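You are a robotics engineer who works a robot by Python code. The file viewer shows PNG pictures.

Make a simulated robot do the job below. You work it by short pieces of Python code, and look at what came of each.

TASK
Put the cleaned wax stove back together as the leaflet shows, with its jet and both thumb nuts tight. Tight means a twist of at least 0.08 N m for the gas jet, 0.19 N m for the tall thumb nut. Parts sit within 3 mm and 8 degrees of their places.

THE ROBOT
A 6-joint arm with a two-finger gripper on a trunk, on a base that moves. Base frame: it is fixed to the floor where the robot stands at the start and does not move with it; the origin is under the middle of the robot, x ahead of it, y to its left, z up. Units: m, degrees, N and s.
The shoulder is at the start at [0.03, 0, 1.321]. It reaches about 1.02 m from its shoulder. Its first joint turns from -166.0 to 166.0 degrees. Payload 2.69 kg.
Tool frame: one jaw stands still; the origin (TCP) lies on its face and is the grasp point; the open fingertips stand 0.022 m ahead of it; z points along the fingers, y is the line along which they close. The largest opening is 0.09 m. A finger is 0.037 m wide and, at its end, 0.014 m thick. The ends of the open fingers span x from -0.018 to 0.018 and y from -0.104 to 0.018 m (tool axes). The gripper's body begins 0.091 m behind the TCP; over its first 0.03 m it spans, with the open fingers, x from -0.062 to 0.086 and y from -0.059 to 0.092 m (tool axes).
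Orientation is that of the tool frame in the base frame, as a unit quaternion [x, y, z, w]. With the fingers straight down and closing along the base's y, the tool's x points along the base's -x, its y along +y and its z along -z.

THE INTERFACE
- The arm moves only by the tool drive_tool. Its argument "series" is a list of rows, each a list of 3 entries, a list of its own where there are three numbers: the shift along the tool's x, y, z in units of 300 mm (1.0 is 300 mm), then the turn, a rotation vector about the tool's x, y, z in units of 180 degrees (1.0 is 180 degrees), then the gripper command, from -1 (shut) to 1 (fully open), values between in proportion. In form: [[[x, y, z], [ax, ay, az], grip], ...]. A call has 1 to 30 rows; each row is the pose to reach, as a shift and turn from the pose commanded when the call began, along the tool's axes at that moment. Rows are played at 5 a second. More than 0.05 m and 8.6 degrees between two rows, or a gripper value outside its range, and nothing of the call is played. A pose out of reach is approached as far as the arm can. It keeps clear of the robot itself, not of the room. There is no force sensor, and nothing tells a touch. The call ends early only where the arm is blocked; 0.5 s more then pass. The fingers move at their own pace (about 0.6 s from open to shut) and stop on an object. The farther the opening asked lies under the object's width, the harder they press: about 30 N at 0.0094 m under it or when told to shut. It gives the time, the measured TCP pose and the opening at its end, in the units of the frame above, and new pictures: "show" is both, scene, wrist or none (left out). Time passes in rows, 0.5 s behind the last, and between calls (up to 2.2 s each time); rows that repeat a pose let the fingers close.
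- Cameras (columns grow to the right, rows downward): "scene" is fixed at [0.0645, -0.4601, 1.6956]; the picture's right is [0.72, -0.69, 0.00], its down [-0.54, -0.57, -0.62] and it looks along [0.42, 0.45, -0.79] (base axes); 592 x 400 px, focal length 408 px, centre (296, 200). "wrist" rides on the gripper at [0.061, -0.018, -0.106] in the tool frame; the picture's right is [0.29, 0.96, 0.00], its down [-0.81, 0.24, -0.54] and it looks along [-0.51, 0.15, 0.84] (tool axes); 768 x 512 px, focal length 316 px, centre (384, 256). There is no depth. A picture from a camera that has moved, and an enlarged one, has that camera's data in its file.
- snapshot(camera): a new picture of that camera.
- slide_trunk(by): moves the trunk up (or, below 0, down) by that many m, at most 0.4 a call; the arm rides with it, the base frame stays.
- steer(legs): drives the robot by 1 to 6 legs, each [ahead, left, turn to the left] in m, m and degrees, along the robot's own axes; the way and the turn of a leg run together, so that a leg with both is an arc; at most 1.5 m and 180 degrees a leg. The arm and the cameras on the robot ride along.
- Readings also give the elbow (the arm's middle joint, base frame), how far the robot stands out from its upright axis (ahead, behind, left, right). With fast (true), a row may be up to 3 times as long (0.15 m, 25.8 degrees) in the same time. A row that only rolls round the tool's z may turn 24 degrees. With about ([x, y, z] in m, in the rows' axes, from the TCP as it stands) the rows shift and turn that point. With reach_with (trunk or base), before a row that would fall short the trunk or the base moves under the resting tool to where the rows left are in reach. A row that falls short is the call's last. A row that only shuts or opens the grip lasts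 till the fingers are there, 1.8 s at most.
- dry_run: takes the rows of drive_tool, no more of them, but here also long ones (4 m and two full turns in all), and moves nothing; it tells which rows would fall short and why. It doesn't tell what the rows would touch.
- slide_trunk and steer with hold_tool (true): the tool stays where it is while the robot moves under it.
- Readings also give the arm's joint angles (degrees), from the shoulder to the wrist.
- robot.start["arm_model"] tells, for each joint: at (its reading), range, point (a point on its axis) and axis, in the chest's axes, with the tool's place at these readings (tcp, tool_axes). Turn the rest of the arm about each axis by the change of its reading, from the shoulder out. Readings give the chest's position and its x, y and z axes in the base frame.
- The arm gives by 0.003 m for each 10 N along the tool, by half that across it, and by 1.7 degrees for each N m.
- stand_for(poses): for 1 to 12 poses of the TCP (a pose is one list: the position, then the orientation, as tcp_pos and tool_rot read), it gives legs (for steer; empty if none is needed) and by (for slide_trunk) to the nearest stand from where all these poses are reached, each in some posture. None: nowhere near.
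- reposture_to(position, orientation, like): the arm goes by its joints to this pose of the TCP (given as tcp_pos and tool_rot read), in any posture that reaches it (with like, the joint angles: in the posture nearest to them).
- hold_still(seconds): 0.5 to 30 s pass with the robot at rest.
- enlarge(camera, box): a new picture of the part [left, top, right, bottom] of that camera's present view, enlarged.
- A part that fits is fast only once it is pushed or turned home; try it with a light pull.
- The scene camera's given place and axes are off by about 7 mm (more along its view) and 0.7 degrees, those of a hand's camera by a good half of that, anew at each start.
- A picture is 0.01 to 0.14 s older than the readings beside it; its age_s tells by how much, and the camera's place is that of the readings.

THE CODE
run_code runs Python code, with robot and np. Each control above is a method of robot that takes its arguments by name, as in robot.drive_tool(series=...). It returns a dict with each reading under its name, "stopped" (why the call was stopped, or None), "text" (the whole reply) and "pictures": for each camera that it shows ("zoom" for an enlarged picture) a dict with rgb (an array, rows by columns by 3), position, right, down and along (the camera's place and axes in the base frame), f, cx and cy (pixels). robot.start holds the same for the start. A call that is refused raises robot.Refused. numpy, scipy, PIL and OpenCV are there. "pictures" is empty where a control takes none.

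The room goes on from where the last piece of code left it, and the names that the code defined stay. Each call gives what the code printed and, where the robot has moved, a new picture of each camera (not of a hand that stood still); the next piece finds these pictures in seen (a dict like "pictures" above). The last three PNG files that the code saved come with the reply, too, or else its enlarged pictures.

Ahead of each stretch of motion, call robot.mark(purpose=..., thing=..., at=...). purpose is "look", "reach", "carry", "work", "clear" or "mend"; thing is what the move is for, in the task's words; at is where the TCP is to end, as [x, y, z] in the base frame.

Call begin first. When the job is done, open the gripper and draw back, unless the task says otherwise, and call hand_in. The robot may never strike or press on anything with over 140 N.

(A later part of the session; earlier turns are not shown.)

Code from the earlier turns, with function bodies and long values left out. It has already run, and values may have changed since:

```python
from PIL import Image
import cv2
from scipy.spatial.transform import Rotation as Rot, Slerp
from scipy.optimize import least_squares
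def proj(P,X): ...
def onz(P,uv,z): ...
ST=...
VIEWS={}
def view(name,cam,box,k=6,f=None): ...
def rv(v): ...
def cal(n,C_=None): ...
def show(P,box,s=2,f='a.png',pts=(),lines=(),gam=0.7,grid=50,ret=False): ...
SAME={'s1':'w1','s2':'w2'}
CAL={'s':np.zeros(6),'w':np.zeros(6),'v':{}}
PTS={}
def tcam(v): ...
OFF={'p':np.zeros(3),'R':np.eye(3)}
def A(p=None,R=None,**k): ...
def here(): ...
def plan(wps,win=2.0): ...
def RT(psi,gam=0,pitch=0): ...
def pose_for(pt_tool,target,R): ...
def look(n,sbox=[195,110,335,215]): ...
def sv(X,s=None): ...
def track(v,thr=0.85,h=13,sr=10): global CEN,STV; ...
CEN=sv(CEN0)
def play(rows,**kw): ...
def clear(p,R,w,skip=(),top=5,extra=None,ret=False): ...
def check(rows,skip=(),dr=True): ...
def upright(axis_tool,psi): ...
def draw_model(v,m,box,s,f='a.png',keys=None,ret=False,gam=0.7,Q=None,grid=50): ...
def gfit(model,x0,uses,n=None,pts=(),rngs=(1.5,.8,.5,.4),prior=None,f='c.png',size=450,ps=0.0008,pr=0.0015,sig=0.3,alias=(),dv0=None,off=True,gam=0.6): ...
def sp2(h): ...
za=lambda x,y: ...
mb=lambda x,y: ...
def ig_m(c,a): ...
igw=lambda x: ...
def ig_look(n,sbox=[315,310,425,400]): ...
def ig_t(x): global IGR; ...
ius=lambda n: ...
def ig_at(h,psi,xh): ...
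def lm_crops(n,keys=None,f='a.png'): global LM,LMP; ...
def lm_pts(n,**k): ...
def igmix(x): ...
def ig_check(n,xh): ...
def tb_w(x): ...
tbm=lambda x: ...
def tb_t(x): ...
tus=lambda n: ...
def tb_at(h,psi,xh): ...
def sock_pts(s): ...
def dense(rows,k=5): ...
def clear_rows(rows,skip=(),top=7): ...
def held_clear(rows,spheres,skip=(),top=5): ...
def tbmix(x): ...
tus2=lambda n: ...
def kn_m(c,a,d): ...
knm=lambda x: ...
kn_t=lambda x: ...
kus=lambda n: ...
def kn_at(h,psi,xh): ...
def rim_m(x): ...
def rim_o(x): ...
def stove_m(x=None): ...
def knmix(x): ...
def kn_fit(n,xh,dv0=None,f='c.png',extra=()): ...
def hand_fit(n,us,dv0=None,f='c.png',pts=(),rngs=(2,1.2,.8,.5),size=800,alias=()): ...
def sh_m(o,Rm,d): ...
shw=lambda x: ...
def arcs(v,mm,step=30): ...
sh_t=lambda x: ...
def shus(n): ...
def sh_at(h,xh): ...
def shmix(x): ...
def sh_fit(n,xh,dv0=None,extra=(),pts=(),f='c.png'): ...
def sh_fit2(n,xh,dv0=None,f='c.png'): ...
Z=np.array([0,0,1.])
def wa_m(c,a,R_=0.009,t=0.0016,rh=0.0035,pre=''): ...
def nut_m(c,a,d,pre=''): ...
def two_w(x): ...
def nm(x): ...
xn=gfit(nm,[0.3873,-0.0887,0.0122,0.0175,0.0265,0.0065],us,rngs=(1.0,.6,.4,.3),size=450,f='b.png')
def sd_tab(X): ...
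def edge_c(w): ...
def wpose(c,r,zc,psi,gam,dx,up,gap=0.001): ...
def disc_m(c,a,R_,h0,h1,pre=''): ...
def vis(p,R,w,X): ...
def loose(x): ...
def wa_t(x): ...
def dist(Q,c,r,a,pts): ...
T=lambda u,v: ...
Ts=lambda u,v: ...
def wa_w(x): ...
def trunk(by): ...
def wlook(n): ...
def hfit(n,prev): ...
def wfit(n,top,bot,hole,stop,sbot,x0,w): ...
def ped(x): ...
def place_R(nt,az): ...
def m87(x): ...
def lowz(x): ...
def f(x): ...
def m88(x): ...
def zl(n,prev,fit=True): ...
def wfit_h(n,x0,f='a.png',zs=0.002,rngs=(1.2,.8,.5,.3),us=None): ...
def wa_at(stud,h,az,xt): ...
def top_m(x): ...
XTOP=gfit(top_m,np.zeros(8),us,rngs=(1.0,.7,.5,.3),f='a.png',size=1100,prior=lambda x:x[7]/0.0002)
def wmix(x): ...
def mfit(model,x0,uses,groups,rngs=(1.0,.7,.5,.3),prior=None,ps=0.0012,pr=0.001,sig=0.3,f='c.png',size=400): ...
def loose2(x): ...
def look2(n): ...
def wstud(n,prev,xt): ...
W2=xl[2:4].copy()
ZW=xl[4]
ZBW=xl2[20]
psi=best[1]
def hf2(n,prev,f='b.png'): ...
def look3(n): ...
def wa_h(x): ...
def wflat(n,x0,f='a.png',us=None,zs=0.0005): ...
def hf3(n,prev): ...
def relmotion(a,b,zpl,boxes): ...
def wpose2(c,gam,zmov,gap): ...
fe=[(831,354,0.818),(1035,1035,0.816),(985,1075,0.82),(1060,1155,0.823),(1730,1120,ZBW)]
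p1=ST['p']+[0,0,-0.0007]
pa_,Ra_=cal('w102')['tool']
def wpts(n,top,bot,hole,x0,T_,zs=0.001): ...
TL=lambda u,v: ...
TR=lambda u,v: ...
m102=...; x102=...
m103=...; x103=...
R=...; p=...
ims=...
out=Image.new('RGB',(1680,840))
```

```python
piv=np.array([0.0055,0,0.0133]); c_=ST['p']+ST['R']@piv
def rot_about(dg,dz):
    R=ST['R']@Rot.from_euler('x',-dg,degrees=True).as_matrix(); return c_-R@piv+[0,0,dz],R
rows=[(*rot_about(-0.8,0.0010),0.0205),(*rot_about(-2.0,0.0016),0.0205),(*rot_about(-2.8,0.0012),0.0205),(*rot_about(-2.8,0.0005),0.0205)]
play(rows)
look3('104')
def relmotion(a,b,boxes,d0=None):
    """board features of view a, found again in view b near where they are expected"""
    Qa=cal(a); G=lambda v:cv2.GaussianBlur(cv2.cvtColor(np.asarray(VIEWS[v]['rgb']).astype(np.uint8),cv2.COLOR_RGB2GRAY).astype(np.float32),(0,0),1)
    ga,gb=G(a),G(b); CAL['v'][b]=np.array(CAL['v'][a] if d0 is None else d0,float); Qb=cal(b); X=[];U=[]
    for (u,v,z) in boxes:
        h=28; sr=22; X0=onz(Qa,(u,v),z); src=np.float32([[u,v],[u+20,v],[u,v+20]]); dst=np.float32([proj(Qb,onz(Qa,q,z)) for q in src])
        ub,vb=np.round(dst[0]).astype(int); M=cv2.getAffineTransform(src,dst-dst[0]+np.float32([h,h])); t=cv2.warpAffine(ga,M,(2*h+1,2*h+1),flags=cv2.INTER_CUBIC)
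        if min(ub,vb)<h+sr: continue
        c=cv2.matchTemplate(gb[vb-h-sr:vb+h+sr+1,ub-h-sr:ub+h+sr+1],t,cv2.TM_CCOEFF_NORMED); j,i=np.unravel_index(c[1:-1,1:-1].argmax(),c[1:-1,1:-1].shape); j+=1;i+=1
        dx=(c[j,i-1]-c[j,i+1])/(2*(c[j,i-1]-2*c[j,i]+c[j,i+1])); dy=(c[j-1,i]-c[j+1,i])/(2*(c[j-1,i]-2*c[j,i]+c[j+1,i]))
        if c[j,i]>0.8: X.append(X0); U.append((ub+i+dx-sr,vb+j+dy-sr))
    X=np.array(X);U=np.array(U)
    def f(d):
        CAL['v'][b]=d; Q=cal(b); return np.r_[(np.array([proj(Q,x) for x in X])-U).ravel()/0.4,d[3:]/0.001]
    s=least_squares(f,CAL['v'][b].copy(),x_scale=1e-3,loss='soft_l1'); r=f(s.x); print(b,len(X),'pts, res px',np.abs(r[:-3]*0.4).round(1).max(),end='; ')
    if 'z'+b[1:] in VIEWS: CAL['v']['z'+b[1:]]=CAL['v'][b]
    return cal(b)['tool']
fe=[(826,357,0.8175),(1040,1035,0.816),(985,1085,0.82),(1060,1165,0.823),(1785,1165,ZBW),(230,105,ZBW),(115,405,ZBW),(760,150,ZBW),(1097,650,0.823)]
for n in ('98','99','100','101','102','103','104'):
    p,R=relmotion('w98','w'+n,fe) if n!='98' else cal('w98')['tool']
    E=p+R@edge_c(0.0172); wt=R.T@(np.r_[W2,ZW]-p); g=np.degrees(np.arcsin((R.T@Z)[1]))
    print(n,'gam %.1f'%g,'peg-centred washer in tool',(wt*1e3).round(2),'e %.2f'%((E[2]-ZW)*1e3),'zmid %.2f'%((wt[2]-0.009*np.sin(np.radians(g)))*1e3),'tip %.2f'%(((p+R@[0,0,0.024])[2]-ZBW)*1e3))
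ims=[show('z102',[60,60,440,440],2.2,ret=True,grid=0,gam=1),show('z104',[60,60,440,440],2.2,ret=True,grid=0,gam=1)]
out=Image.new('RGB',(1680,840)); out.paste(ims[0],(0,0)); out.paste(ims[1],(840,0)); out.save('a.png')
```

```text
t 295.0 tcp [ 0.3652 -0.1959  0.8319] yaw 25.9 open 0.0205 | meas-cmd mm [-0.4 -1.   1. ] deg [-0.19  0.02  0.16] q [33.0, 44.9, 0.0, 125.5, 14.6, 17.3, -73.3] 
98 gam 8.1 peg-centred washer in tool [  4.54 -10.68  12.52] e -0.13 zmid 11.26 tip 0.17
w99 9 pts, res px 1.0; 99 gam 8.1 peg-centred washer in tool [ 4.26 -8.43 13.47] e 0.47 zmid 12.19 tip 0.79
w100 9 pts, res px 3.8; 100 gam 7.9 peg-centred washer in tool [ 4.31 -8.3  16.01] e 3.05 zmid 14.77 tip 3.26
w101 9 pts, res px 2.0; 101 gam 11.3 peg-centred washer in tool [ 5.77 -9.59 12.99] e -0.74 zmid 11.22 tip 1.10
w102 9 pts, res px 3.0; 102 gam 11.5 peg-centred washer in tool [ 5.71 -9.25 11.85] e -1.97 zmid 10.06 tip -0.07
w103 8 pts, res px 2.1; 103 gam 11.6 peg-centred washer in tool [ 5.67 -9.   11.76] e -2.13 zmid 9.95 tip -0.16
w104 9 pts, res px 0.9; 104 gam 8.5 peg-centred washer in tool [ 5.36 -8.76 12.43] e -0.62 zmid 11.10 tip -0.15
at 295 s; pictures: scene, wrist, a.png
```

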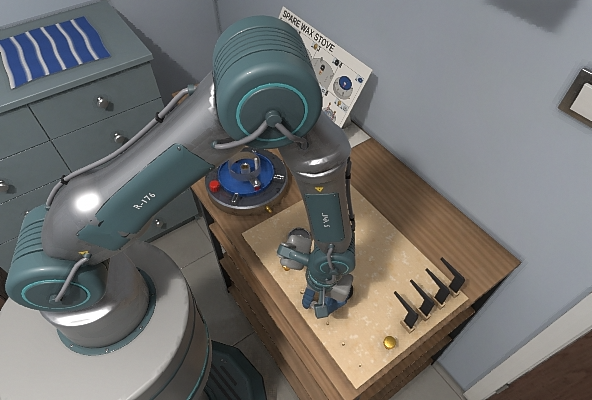

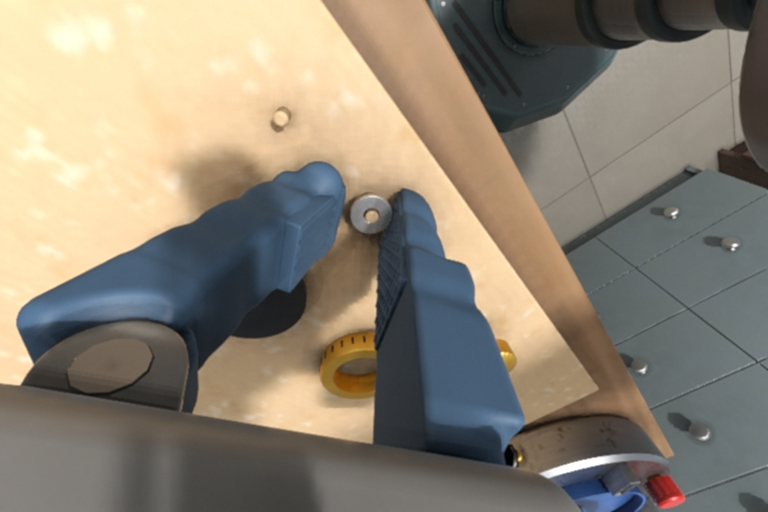

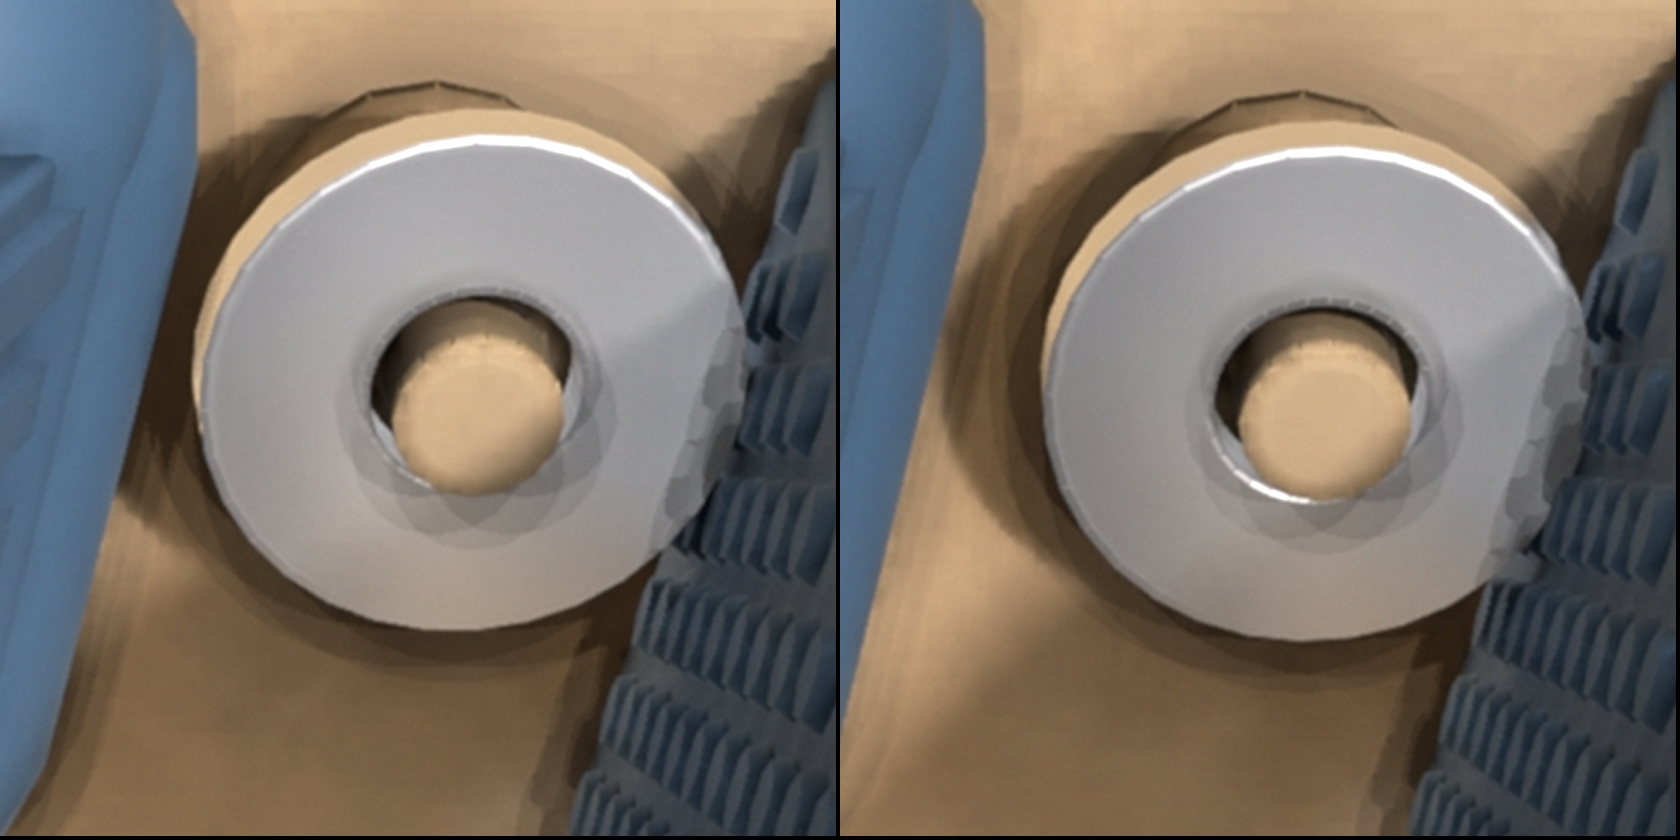

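```python
play([(ST['p'],ST['R'],0.0187)]*3+[(ST['p'],ST['R'],0.0155)]*2)
look3('105')
def wrep(n,prev):
    p,R=relmotion('w98','w'+n,fe); E=p+R@edge_c(0.0172); wt=R.T@(np.r_[W2,ZW]-p); g=np.degrees(np.arcsin((R.T@Z)[1]))
    print(n,'gam %.1f'%g,'peg-centred washer in tool',(wt*1e3).round(2),'e %.2f'%((E[2]-ZW)*1e3),'tip %.2f'%(((p+R@[0,0,0.024])[2]-ZBW)*1e3))
    ims=[show('z'+prev,[60,60,440,440],2.2,ret=True,grid=0,gam=1),show('z'+n,[60,60,440,440],2.2,ret=True,grid=0,gam=1)]
    out=Image.new('RGB',(1680,840)); out.paste(ims[0],(0,0)); out.paste(ims[1],(840,0)); out.save('a.png')
wrep('105','104')
```

```text
t 296.2 tcp [ 0.3652 -0.1961  0.8318] yaw 25.9 open 0.0159 | meas-cmd mm [-0.4 -1.2  0.9] deg [ 0.3  -0.09  0.03] q [33.2, 45.0, 0.0, 125.2, 15.0, 17.8, -73.8] 
w105 9 pts, res px 2.6; 105 gam 8.8 peg-centred washer in tool [ 5.25 -8.56 12.21] e -0.96 tip -0.31
at 296 s; pictures: scene, wrist, a.png
```

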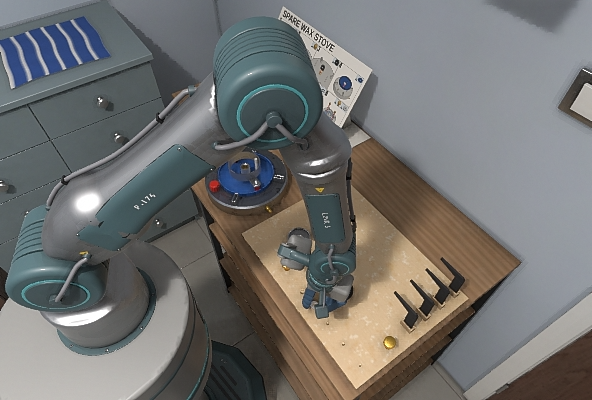

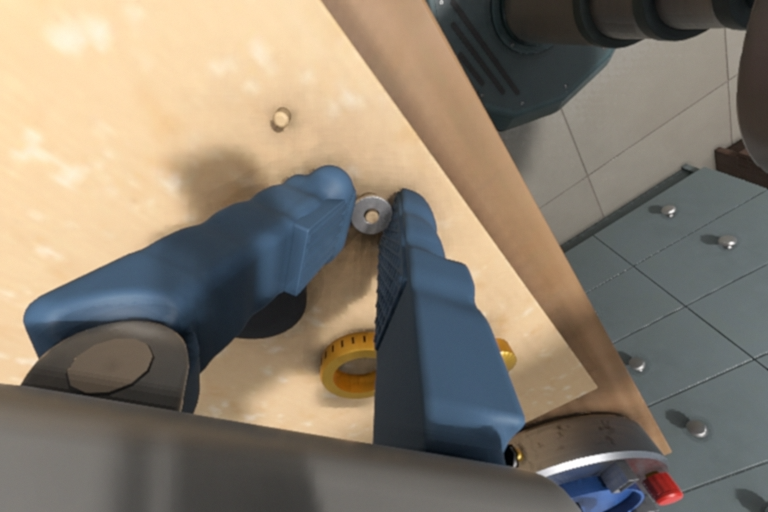

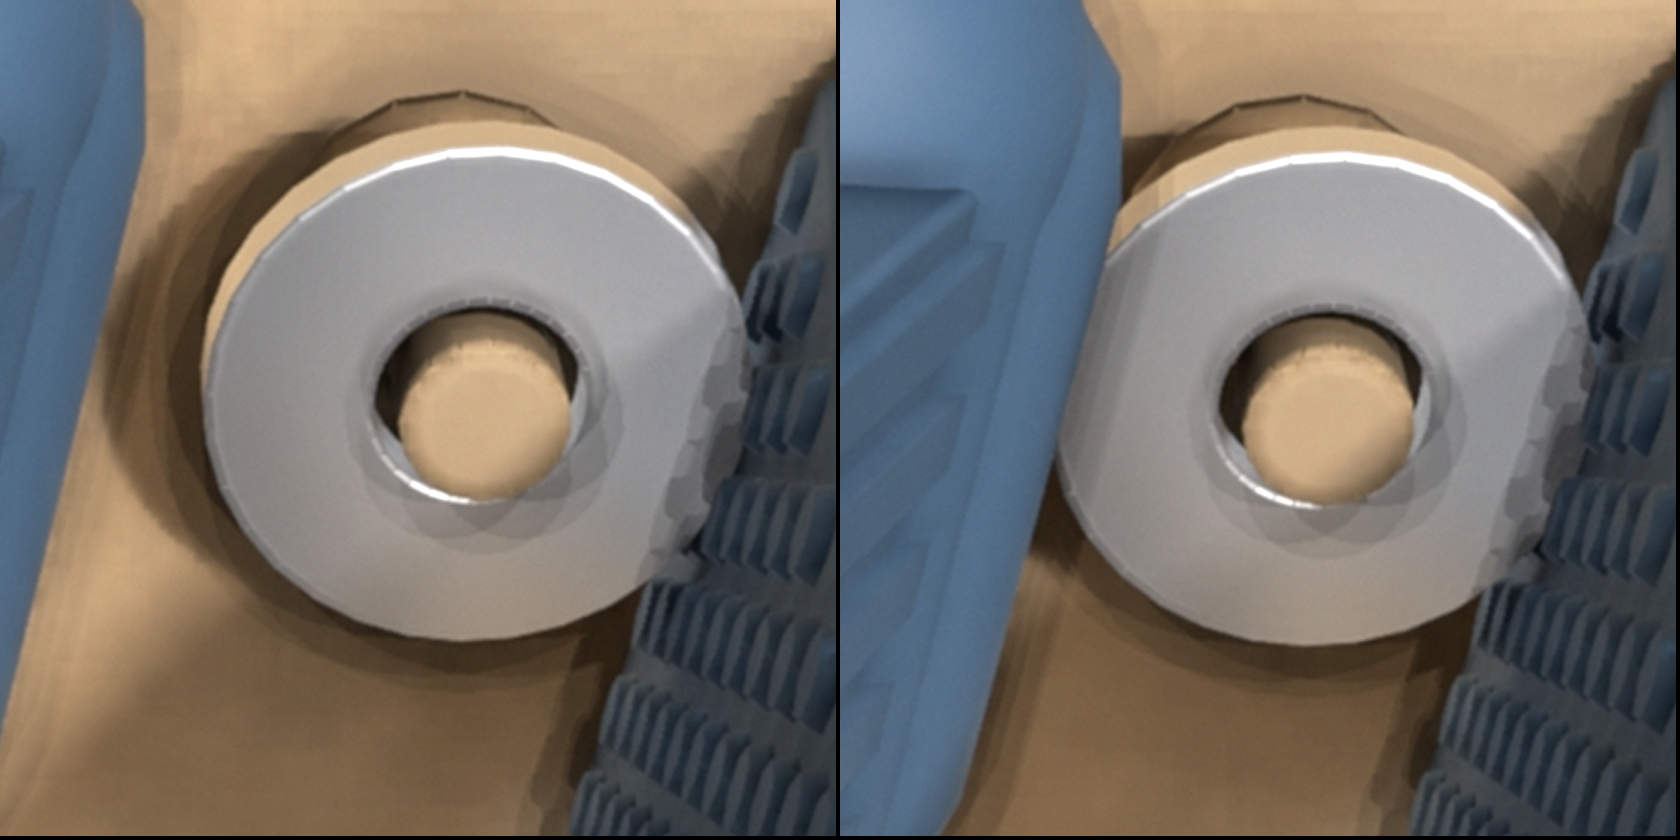

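```python
rad=np.r_[ST['p'][:2]-[0.03,0],0]; rad/=np.linalg.norm(rad)
p0=ST['p'].copy()
rows=[(p0+rad*0.0006*s+[0,0,0.0042*s],ST['R'],0.0155) for s in (0.25,0.5,0.75,1.0)]
play(rows)
look3('106'); wrep('106','105')
```

```text
t 297.5 tcp [ 0.3658 -0.1961  0.8357] yaw 25.9 open 0.0159 | meas-cmd mm [-0.4 -0.9  0.6] deg [ 0.3  -0.09  0.03] q [33.3, 44.5, 0.0, 125.3, 14.6, 18.2, -73.4] 
w106 8 pts, res px 2.6; 106 gam 8.8 peg-centred washer in tool [ 4.83 -8.21 15.56] e 2.29 tip 2.94
at 297 s; pictures: scene, wrist, a.png
```

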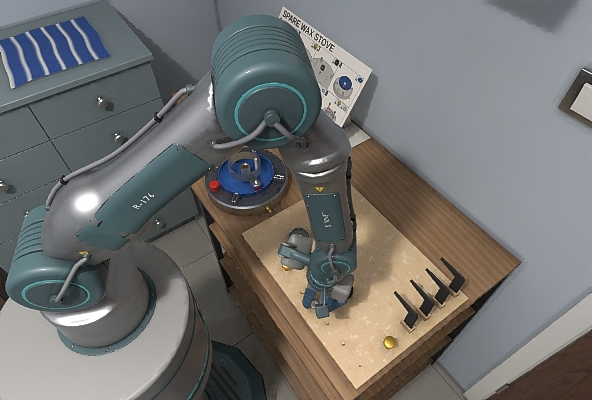

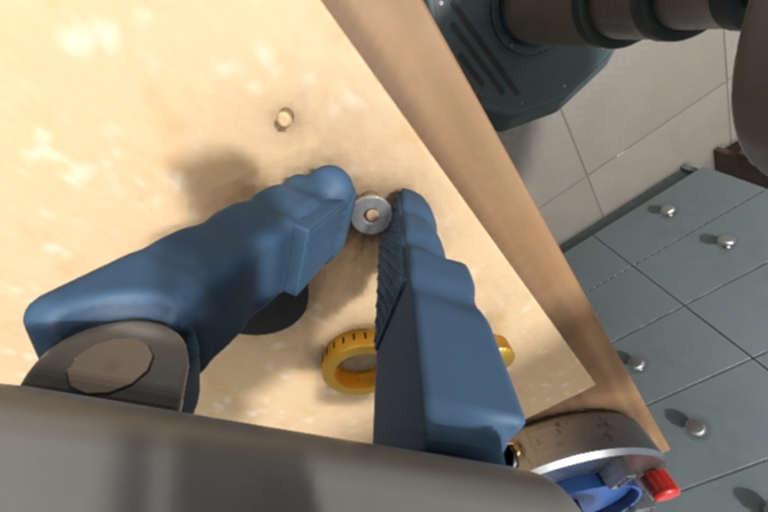

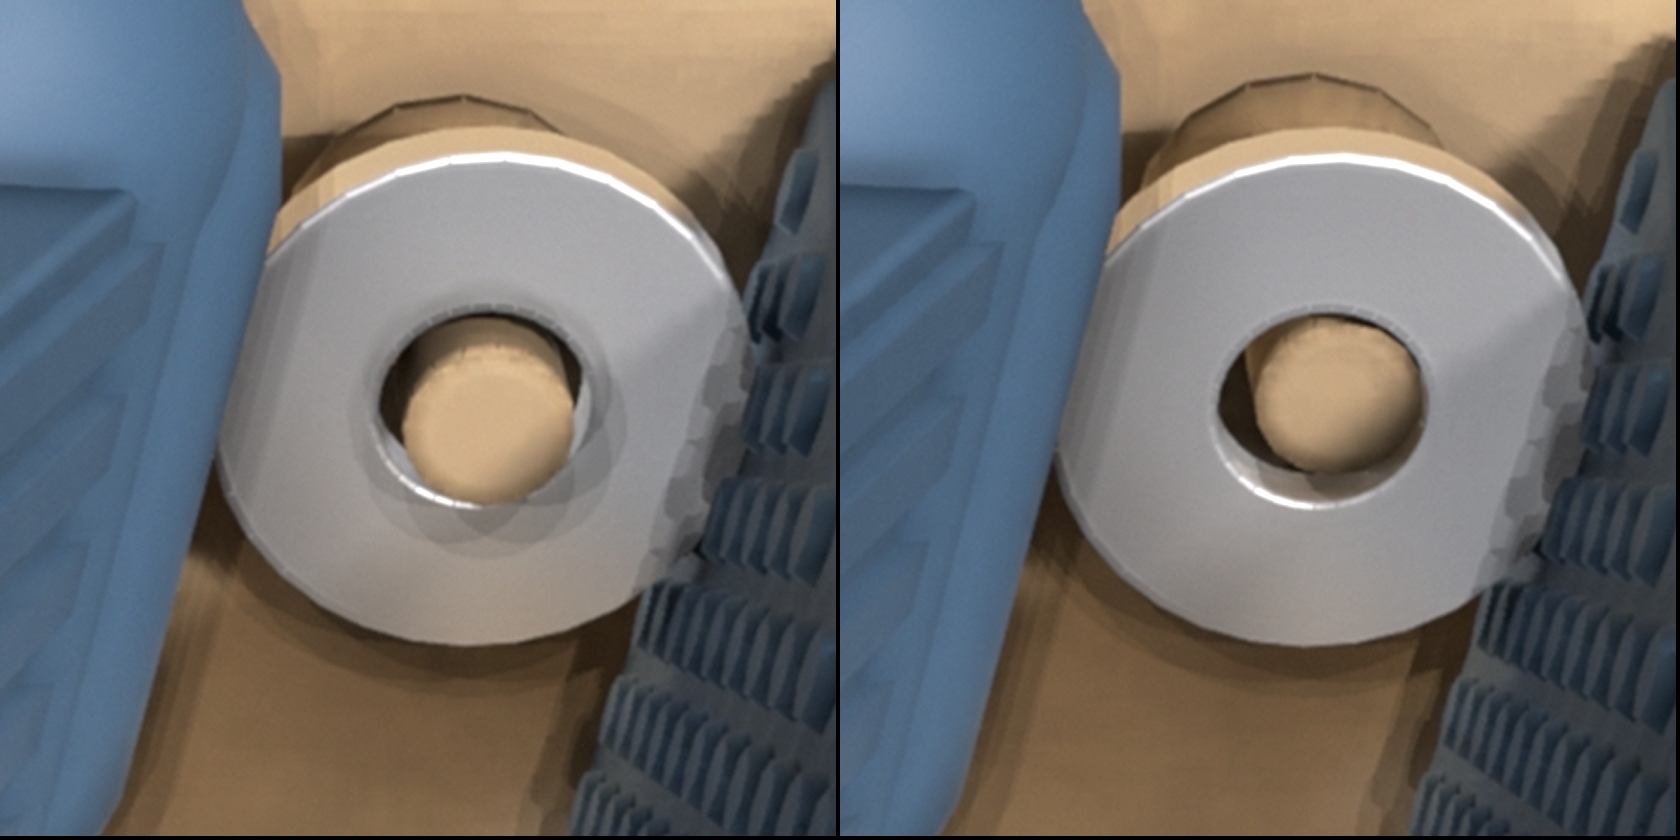

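```python
NT0=np.array([0,0.153,-0.988]); NT0/=np.linalg.norm(NT0)
xt=np.array([0.00525,-0.0087,0.0122,0,0])
def wf_at(stud,h,psi_,xt):
    R=upright(wa_h(xt)['top'][2],psi_); return pose_for(xt[:3],np.r_[sv(PTS[stud])[:2],CEN[2]+h],R),R
OFF['p']=np.array([0.0002,-0.0005,0.0008]); OFF['R']=rv(np.radians([0.05,-0.1,0.1]))
pp,Rp=wf_at('studL',0.049,77,xt); p0,R0_=ST['p'],ST['R']
clear(*wf_at('studL',0.0375,77,xt),0.0205,top=5); print(vis(pp,Rp,0.016,[sv(PTS['studL']),sv(PTS['studL'])+[0,0,0.009]]))
rows=plan([dict(p=p0+[0,0,0.012],v=0.007),dict(p=p0+[0.004,0.012,0.06],v=0.025),A([0.42,0.02,0.955],upright(NT0,52),v=0.036),A(pp+[-0.002,-0.008,0.045],Rp,v=0.036),A(pp+[0,0,0.02],Rp,v=0.02),A(pp,Rp,v=0.012)],win=2.4)
check(rows)
robot.mark(purpose='carry',thing='washer',at=list(map(float,wf_at('studL',0.0375,77,xt)[0])))
play(rows)
def look4(n): look(n); view('z'+n,'wrist',[325,175,405,255],6); SAME['z'+n]='w'+n
look4('107'); track('s107')
CAL['v']['w107']=CAL['v']['z107']=np.array([0,0.001,0,0,0,0.])
m=top_m(XTOP)
ims=[draw_model('w107',m,[400,0,1700,1100],0.8,ret=True,keys=['r1','ttop','shtop','tbtop','shhL','studLt']),draw_model('s107',m,[130,130,350,350],4,ret=True,keys=['shtop','studLt'])]
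out=Image.new('RGB',(1920,880)); out.paste(ims[0],(0,0)); out.paste(ims[1],(1040,0)); out.save('a.png')
show('z107',[60,60,440,440],2.2,f='b.png',grid=0,gam=1)
```

```text
tabs/fixed 2.7  studL/fixed 5.1  spL/fixed 5.7  ring/tip 7.1  trayw/tip 15.4
['fixed 4', 'fixed 3']
22 rows; q min [-27.  28.   0. 100.   8.  18. -72.] max [ 33.  46.   0. 130.  14.  44. -56.] end [-27.  46.   0. 100.   8.  42. -57.] max step [5. 3. 0. 5. 1. 2. 2.] err 0.0
path: w2/fixed -0.5 @0.2  ped2/fixed 2.4 @0.2  board/fixed 4.5 @0.2  ring/tip 5.5 @21.6  studL/fixed 6.8 @22.0  ped1/fixed 10.1 @0.2  pg1/fixed 12.1 @0.2
every row is in reach
t 302.8 tcp [0.4989 0.2581 0.9051] yaw 76.7 open 0.0159 | meas-cmd mm [ 0.8 -0.6  0.9] deg [-0.15 -0.06 -0.16] q [-26.4, 45.2, 0.0, 100.7, 8.3, 41.2, -57.0] 
stove shift mm [ -8.58 -21.56] turn deg -3.16 24 feat, res 0.25
at 303 s; pictures: scene, wrist, a.png, b.png
```

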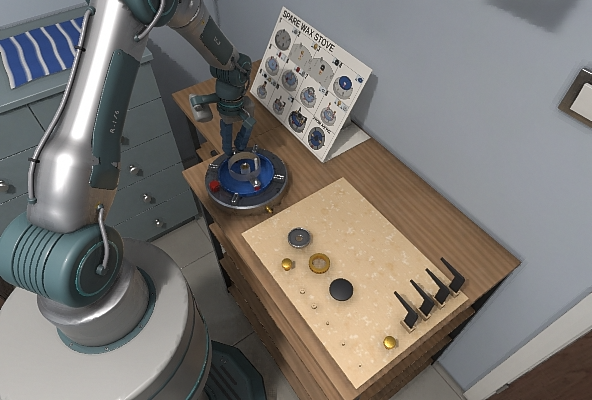

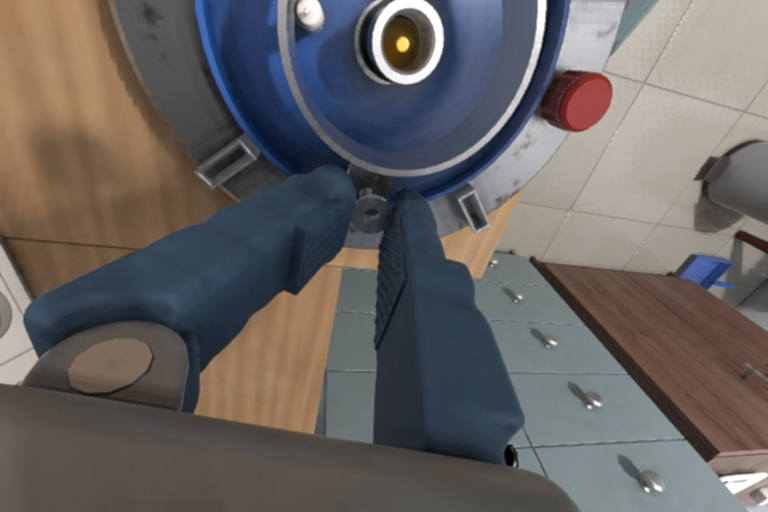

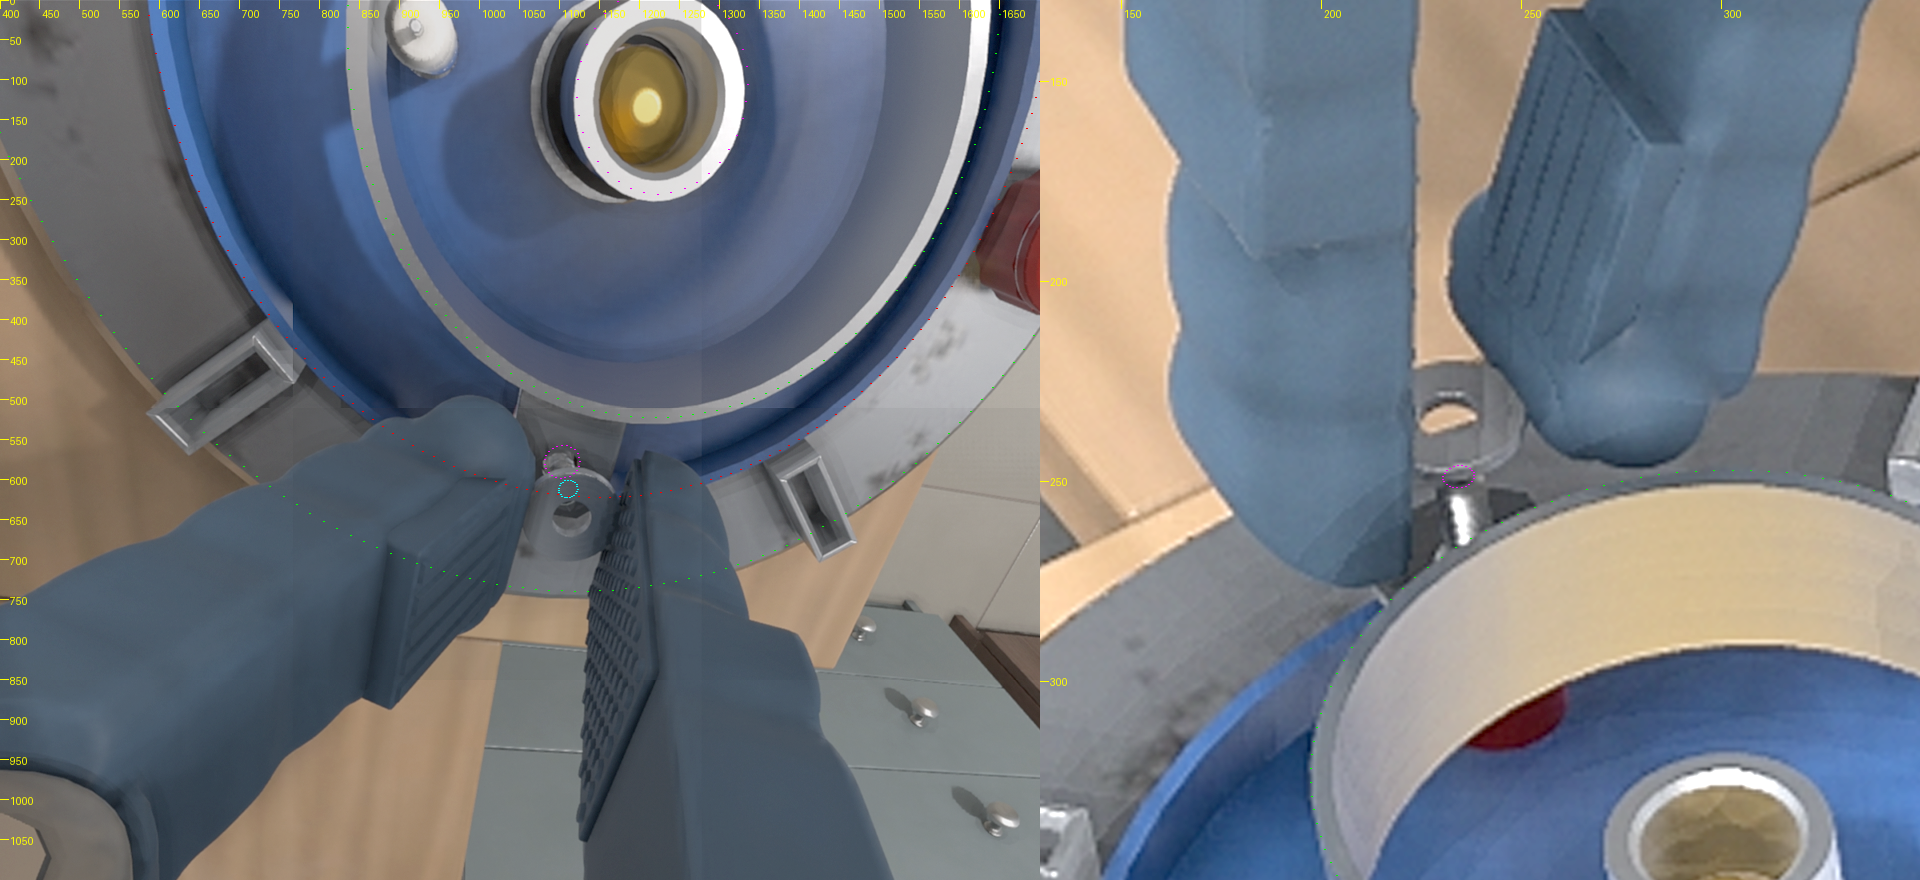

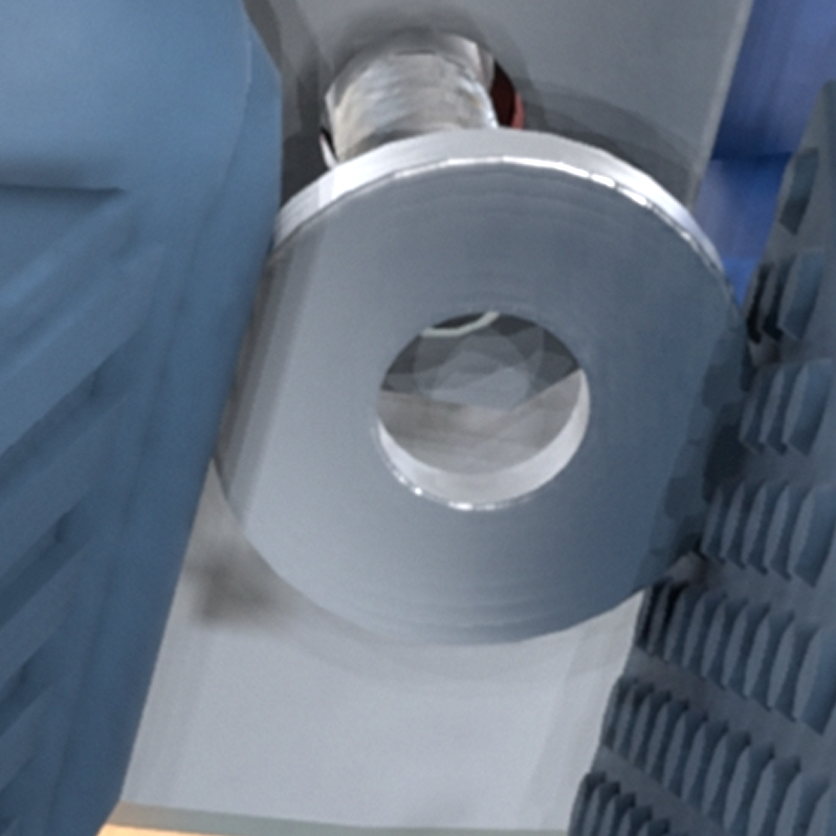

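```python
m=top_m(XTOP)
for k in ('r1','ttop','shtop','tbtop'): print(k,end=' '); arcs('w107',m[k])
arcs('t:s107',wa_h(xt)['top'])
```

```text
r1 -180 [1826.  176.]; -150 [1924. -322.]; -120 [1793. -967.]; -90 [ 1292. -1465.]; -60 [  631. -1311.]; -30 [ 298. -618.]; 0 [354.  48.]; 30 [586. 470.]; 60 [861. 680.]; 90 [1134.  739.]; 120 [1392.  677.]; 150 [1629.  497.]
ttop -180 [1679.  173.]; -150 [1725. -185.]; -120 [1603. -588.]; -90 [1272. -854.]; -60 [ 861. -768.]; -30 [ 609. -375.]; 0 [594.  63.]; 30 [730. 385.]; 60 [929. 565.]; 90 [1144.  622.]; 120 [1352.  575.]; 150 [1539.  427.]
shtop -180 [1621.  170.]; -150 [1647.  -88.]; -120 [1554. -350.]; -90 [1334. -504.]; -60 [1067. -448.]; -30 [ 880. -207.]; 0 [836.  87.]; 30 [908. 326.]; 60 [1045.  471.]; 90 [1208.  522.]; 120 [1372.  485.]; 150 [1518.  366.]
tbtop -180 [1333.  127.]; -150 [1328.   59.]; -120 [1294.    4.]; -90 [1240.  -21.]; -60 [1182.   -6.]; -30 [1138.   44.]; 0 [1121.  112.]; 30 [1133.  178.]; 60 [1169.  224.]; 90 [1218.  243.]; 120 [1269.  229.]; 150 [1311.  188.]
-180 [229. 219.]; -150 [220. 222.]; -120 [214. 228.]; -90 [213. 235.]; -60 [216. 242.]; -30 [224. 245.]; 0 [234. 246.]; 30 [243. 242.]; 60 [250. 237.]; 90 [251. 230.]; 120 [247. 223.]; 150 [239. 220.]
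at 303 s; pictures: none, as the robot has not moved
```

```python
def wstudL(n,dv0,xt,f='a.png',extra=()):
    w='w'+n; z='z'+n; s='t:s'+n
    us=[(w,'tbtop',(0,180)),(w,'shtopi',(0,180)),(w,'ttop',(0,35)),(w,'ttop',(110,140)),(w,'r1',(0,20)),(w,'r1',(120,135)),(s,'hin','all'),(s,'hbot',(-20,70)),(s,'htop',(150,200))]+list(extra)
    x=gfit(wmix,xt,us,n,dv0=dv0,alias=[z],rngs=(1.6,1.2,.8,.5,.3),f=f,size=700,ps=0.0015,pr=0.002,prior=lambda x:np.r_[(x[:3]-xt[:3])/[0.00015,0.0001,0.0003],x[3:]/0.005])
    p,R=cal(w)['tool']; print('washer - stud top',((p+R@x[:3]-sv(PTS['studL']))*1000).round(2),(R@wa_h(x)['top'][2]).round(3)); clear(p,R,0.016,top=4); return x
xt=gfit(wa_h,xt,[('t:z106','top',(130,230)),('t:z106','bot',(-40,40)),('t:z106','in',(120,240))],rngs=(.4,.3,.2),f=None,prior=lambda x:np.r_[(x[2]-0.0122)/0.0001,x[3:]/0.005])
x_=wstudL('107',np.array([0,0.0,0.0,0,0,0.]),xt)
```

```text
fit [ 0.0049 -0.0085  0.0122 -0.001  -0.0021] res 0.039
fit [ 0.0049 -0.0084  0.0124 -0.0001  0.0004] res 0.042 dv [-0.51  0.    0.49] [-0.06 -0.09  0.08]
OFF [ 0.21 -1.07  1.08] [-0.18 -0.09  0.  ]
washer - stud top [-0.2  -0.07  9.45] [0.    0.004 1.   ]
ring/tip 5.2  studL/fixed 6.7  tabs/fixed 14.4  spL/fixed 16.9
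at 303 s; pictures: a.png
```

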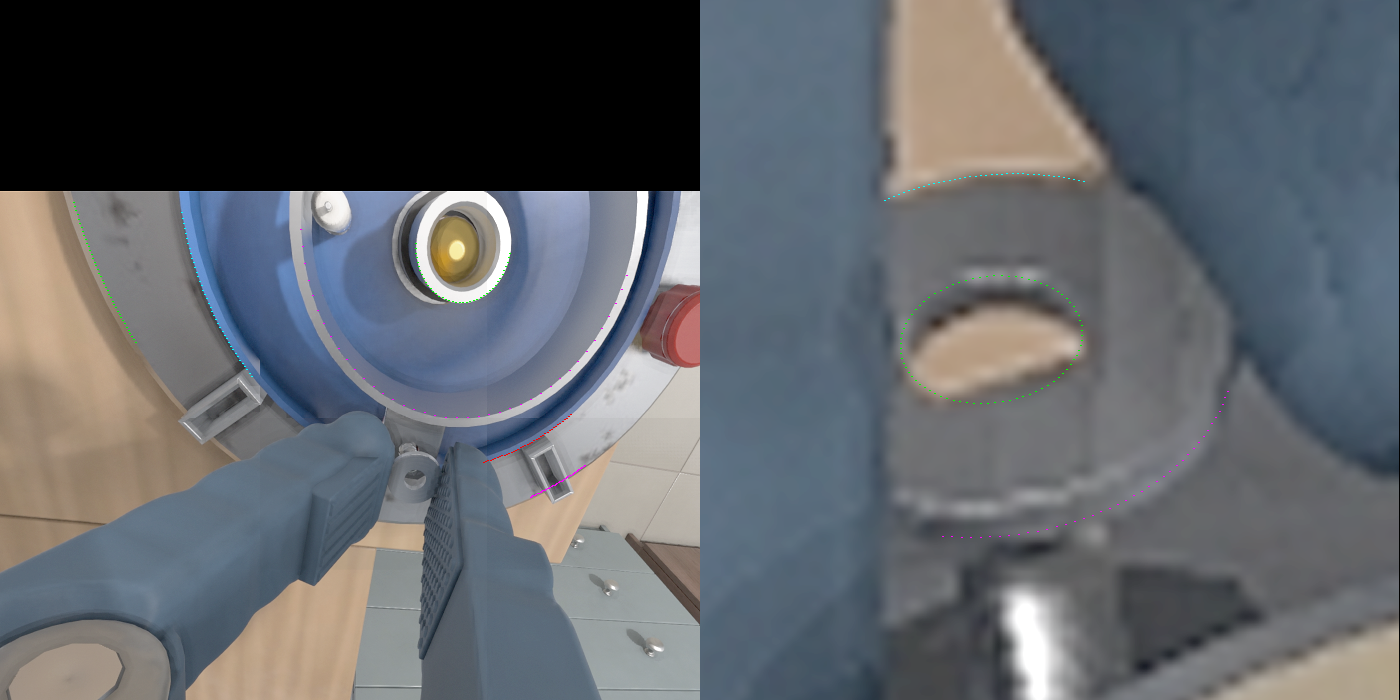

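```python
rows=plan([dict(p=ST['p']+[0.0002,0.0001,-0.0075],v=0.004)],win=1.0); play(rows)
look4('108'); track('s108')
x_=wstudL('108',CAL['v']['w107'],xt,f=None)
def two(n):
    ims=[show('z'+n,[60,60,440,440],2.2,ret=True,grid=0,gam=1),show('s'+n,[180,200,290,310],7.6,ret=True,grid=0)]
    out=Image.new('RGB',(1680,840)); out.paste(ims[0],(0,0)); out.paste(ims[1],(840,0)); out.save('a.png')
two('108')
```

```text
t 303.8 tcp [0.4973 0.2574 0.8978] yaw 76.7 open 0.0159 | meas-cmd mm [-1.  -1.4  1.1] deg [-0.06  0.01 -0.16] q [-26.4, 46.1, 0.0, 100.5, 8.4, 40.5, -57.2] 
stove shift mm [ -8.58 -21.57] turn deg -3.16 24 feat, res 0.28
fit [ 0.0049 -0.0084  0.0124 -0.0002 -0.0016] res 0.041 dv [ 0.35 -0.35  0.23] [-0.05 -0.07  0.05]
OFF [ 0.14 -1.52  0.16] [-0.18 -0.05 -0.09]
washer - stud top [-0.07 -0.46  1.01] [0.001 0.002 1.   ]
ring/tip 4.9  studL/fixed 5.2  tabs/fixed 6.0  spL/fixed 8.7
at 304 s; pictures: scene, wrist, a.png
```

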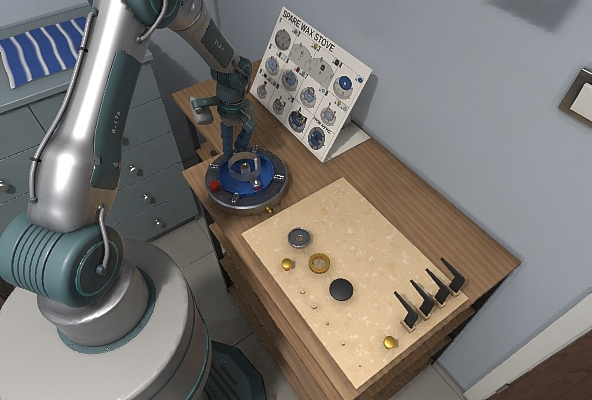

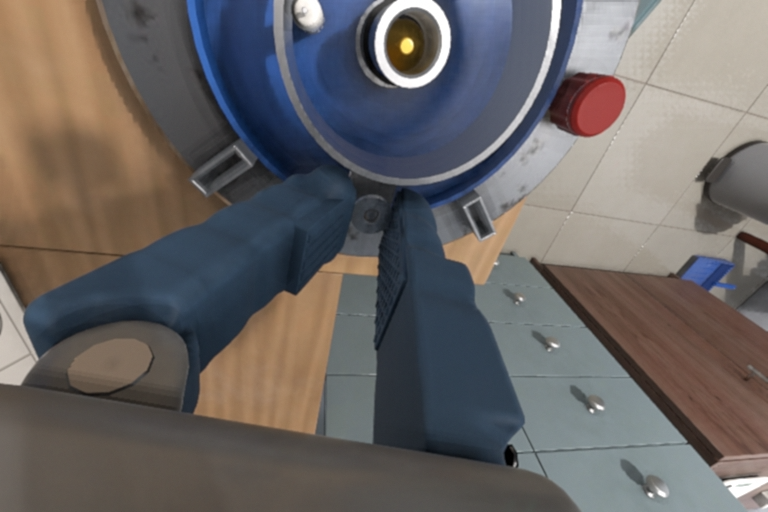

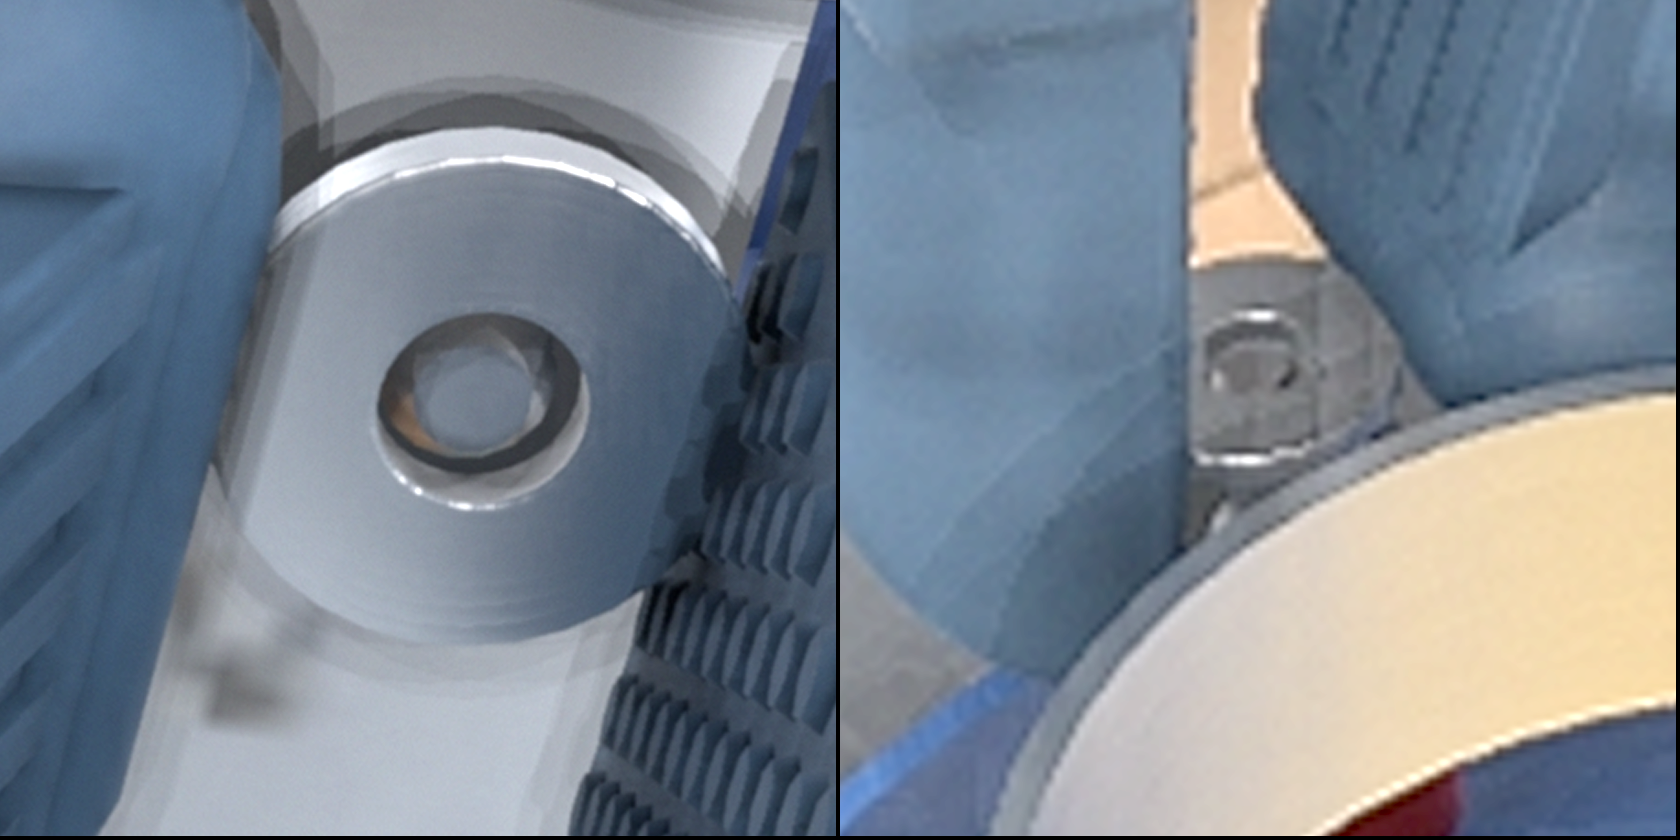

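```python
rows=plan([dict(p=ST['p']+[0.0,0.0003,-0.0035],v=0.0025)],win=0.8); play(rows)
look4('109'); two('109')
```

```text
t 304.4 tcp [0.4983 0.2576 0.8939] yaw 76.7 open 0.0159 | meas-cmd mm [-0.  -1.5  0.7] deg [-0.22  0.03 -0.15] q [-26.4, 46.5, 0.0, 100.4, 8.4, 40.3, -57.2]
at 304 s; pictures: scene, wrist, a.png
```

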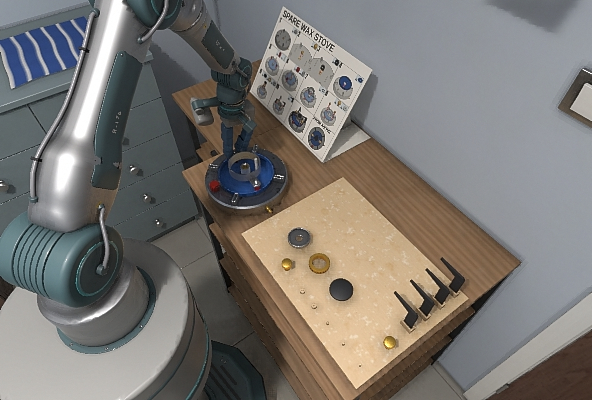

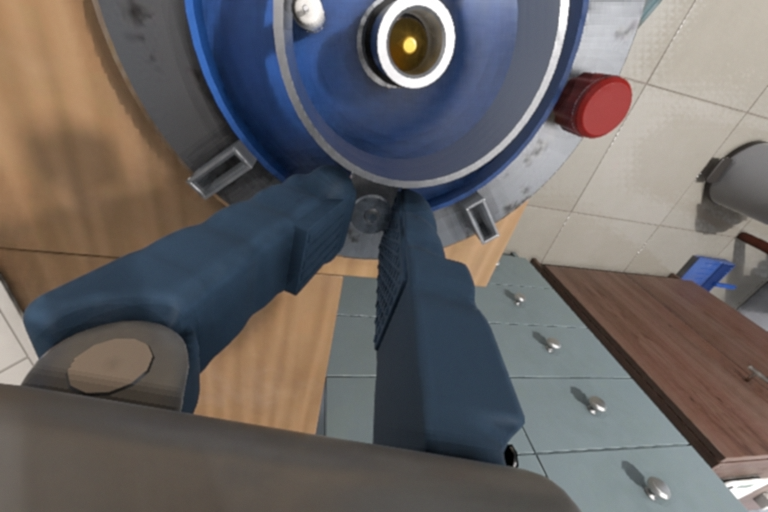

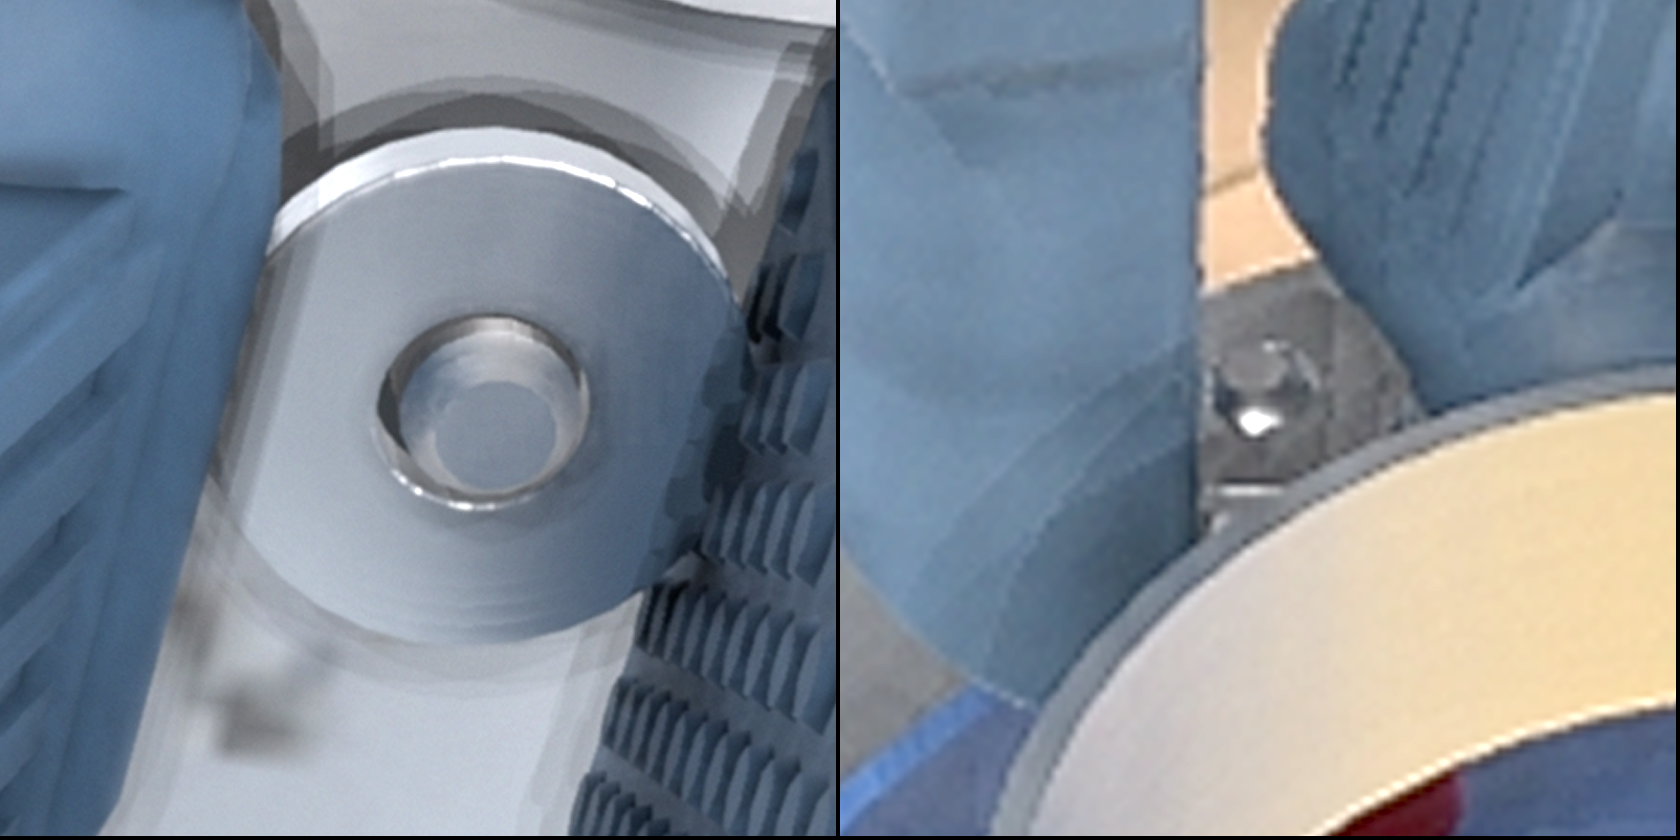

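```python
robot.mark(purpose='clear',thing='washer',at=list(map(float,here()[0])))
play([(ST['p'],ST['R'],0.0205),(ST['p']+ST['R'][:,1]*0.0008+[0,0,0.001],ST['R'],0.0205)])
look4('110'); two('110'); track('s110')
# second nut
view('m6','scene',[365,315,415,365],6)
def nm2(x): return nut_m([x[0],x[1],ZBW],Z,x[2:6])
P_=onz(cal('m6'),(152,160),0.837); print(P_)
xn2=gfit(nm2,np.r_[P_[:2],xn[2:6]],[('m6','hb',(-60,60)),('m6','foot',(-50,50)),('m6','ht','far'),('m6','ht',(-60,60))],rngs=(2,1.2,.6,.4,.3),size=600,f='b.png',prior=lambda x:(x[3:6]-xn[3:6])/0.0002)
xn1=gfit(nm2,xn,[('m4','hb',(-60,60)),('m4','foot',(-50,50)),('m4','ht','far'),('m4','ht',(-60,60))],rngs=(1.2,.6,.4,.3),size=600,f='c.png',prior=lambda x:(x[3:6]-xn[3:6])/0.0002)
```

```text
t 305.5 tcp [0.4961 0.2575 0.896 ] yaw 76.7 open 0.0202 | meas-cmd mm [-1.5 -1.8  1.7] deg [-0.22  0.03 -0.15] q [-26.5, 46.2, 0.0, 100.7, 8.4, 40.3, -57.1] 
stove shift mm [ -8.52 -21.58] turn deg -3.18 25 feat, res 0.30
[ 0.4162 -0.3757  0.837 ]
fit [ 0.4157 -0.3754  0.0123  0.0176  0.0276  0.007 ] res 0.025
fit [ 0.3871 -0.0888  0.0123  0.0177  0.0276  0.007 ] res 0.019
at 305 s; pictures: scene, wrist, a.png, b.png, c.png
```

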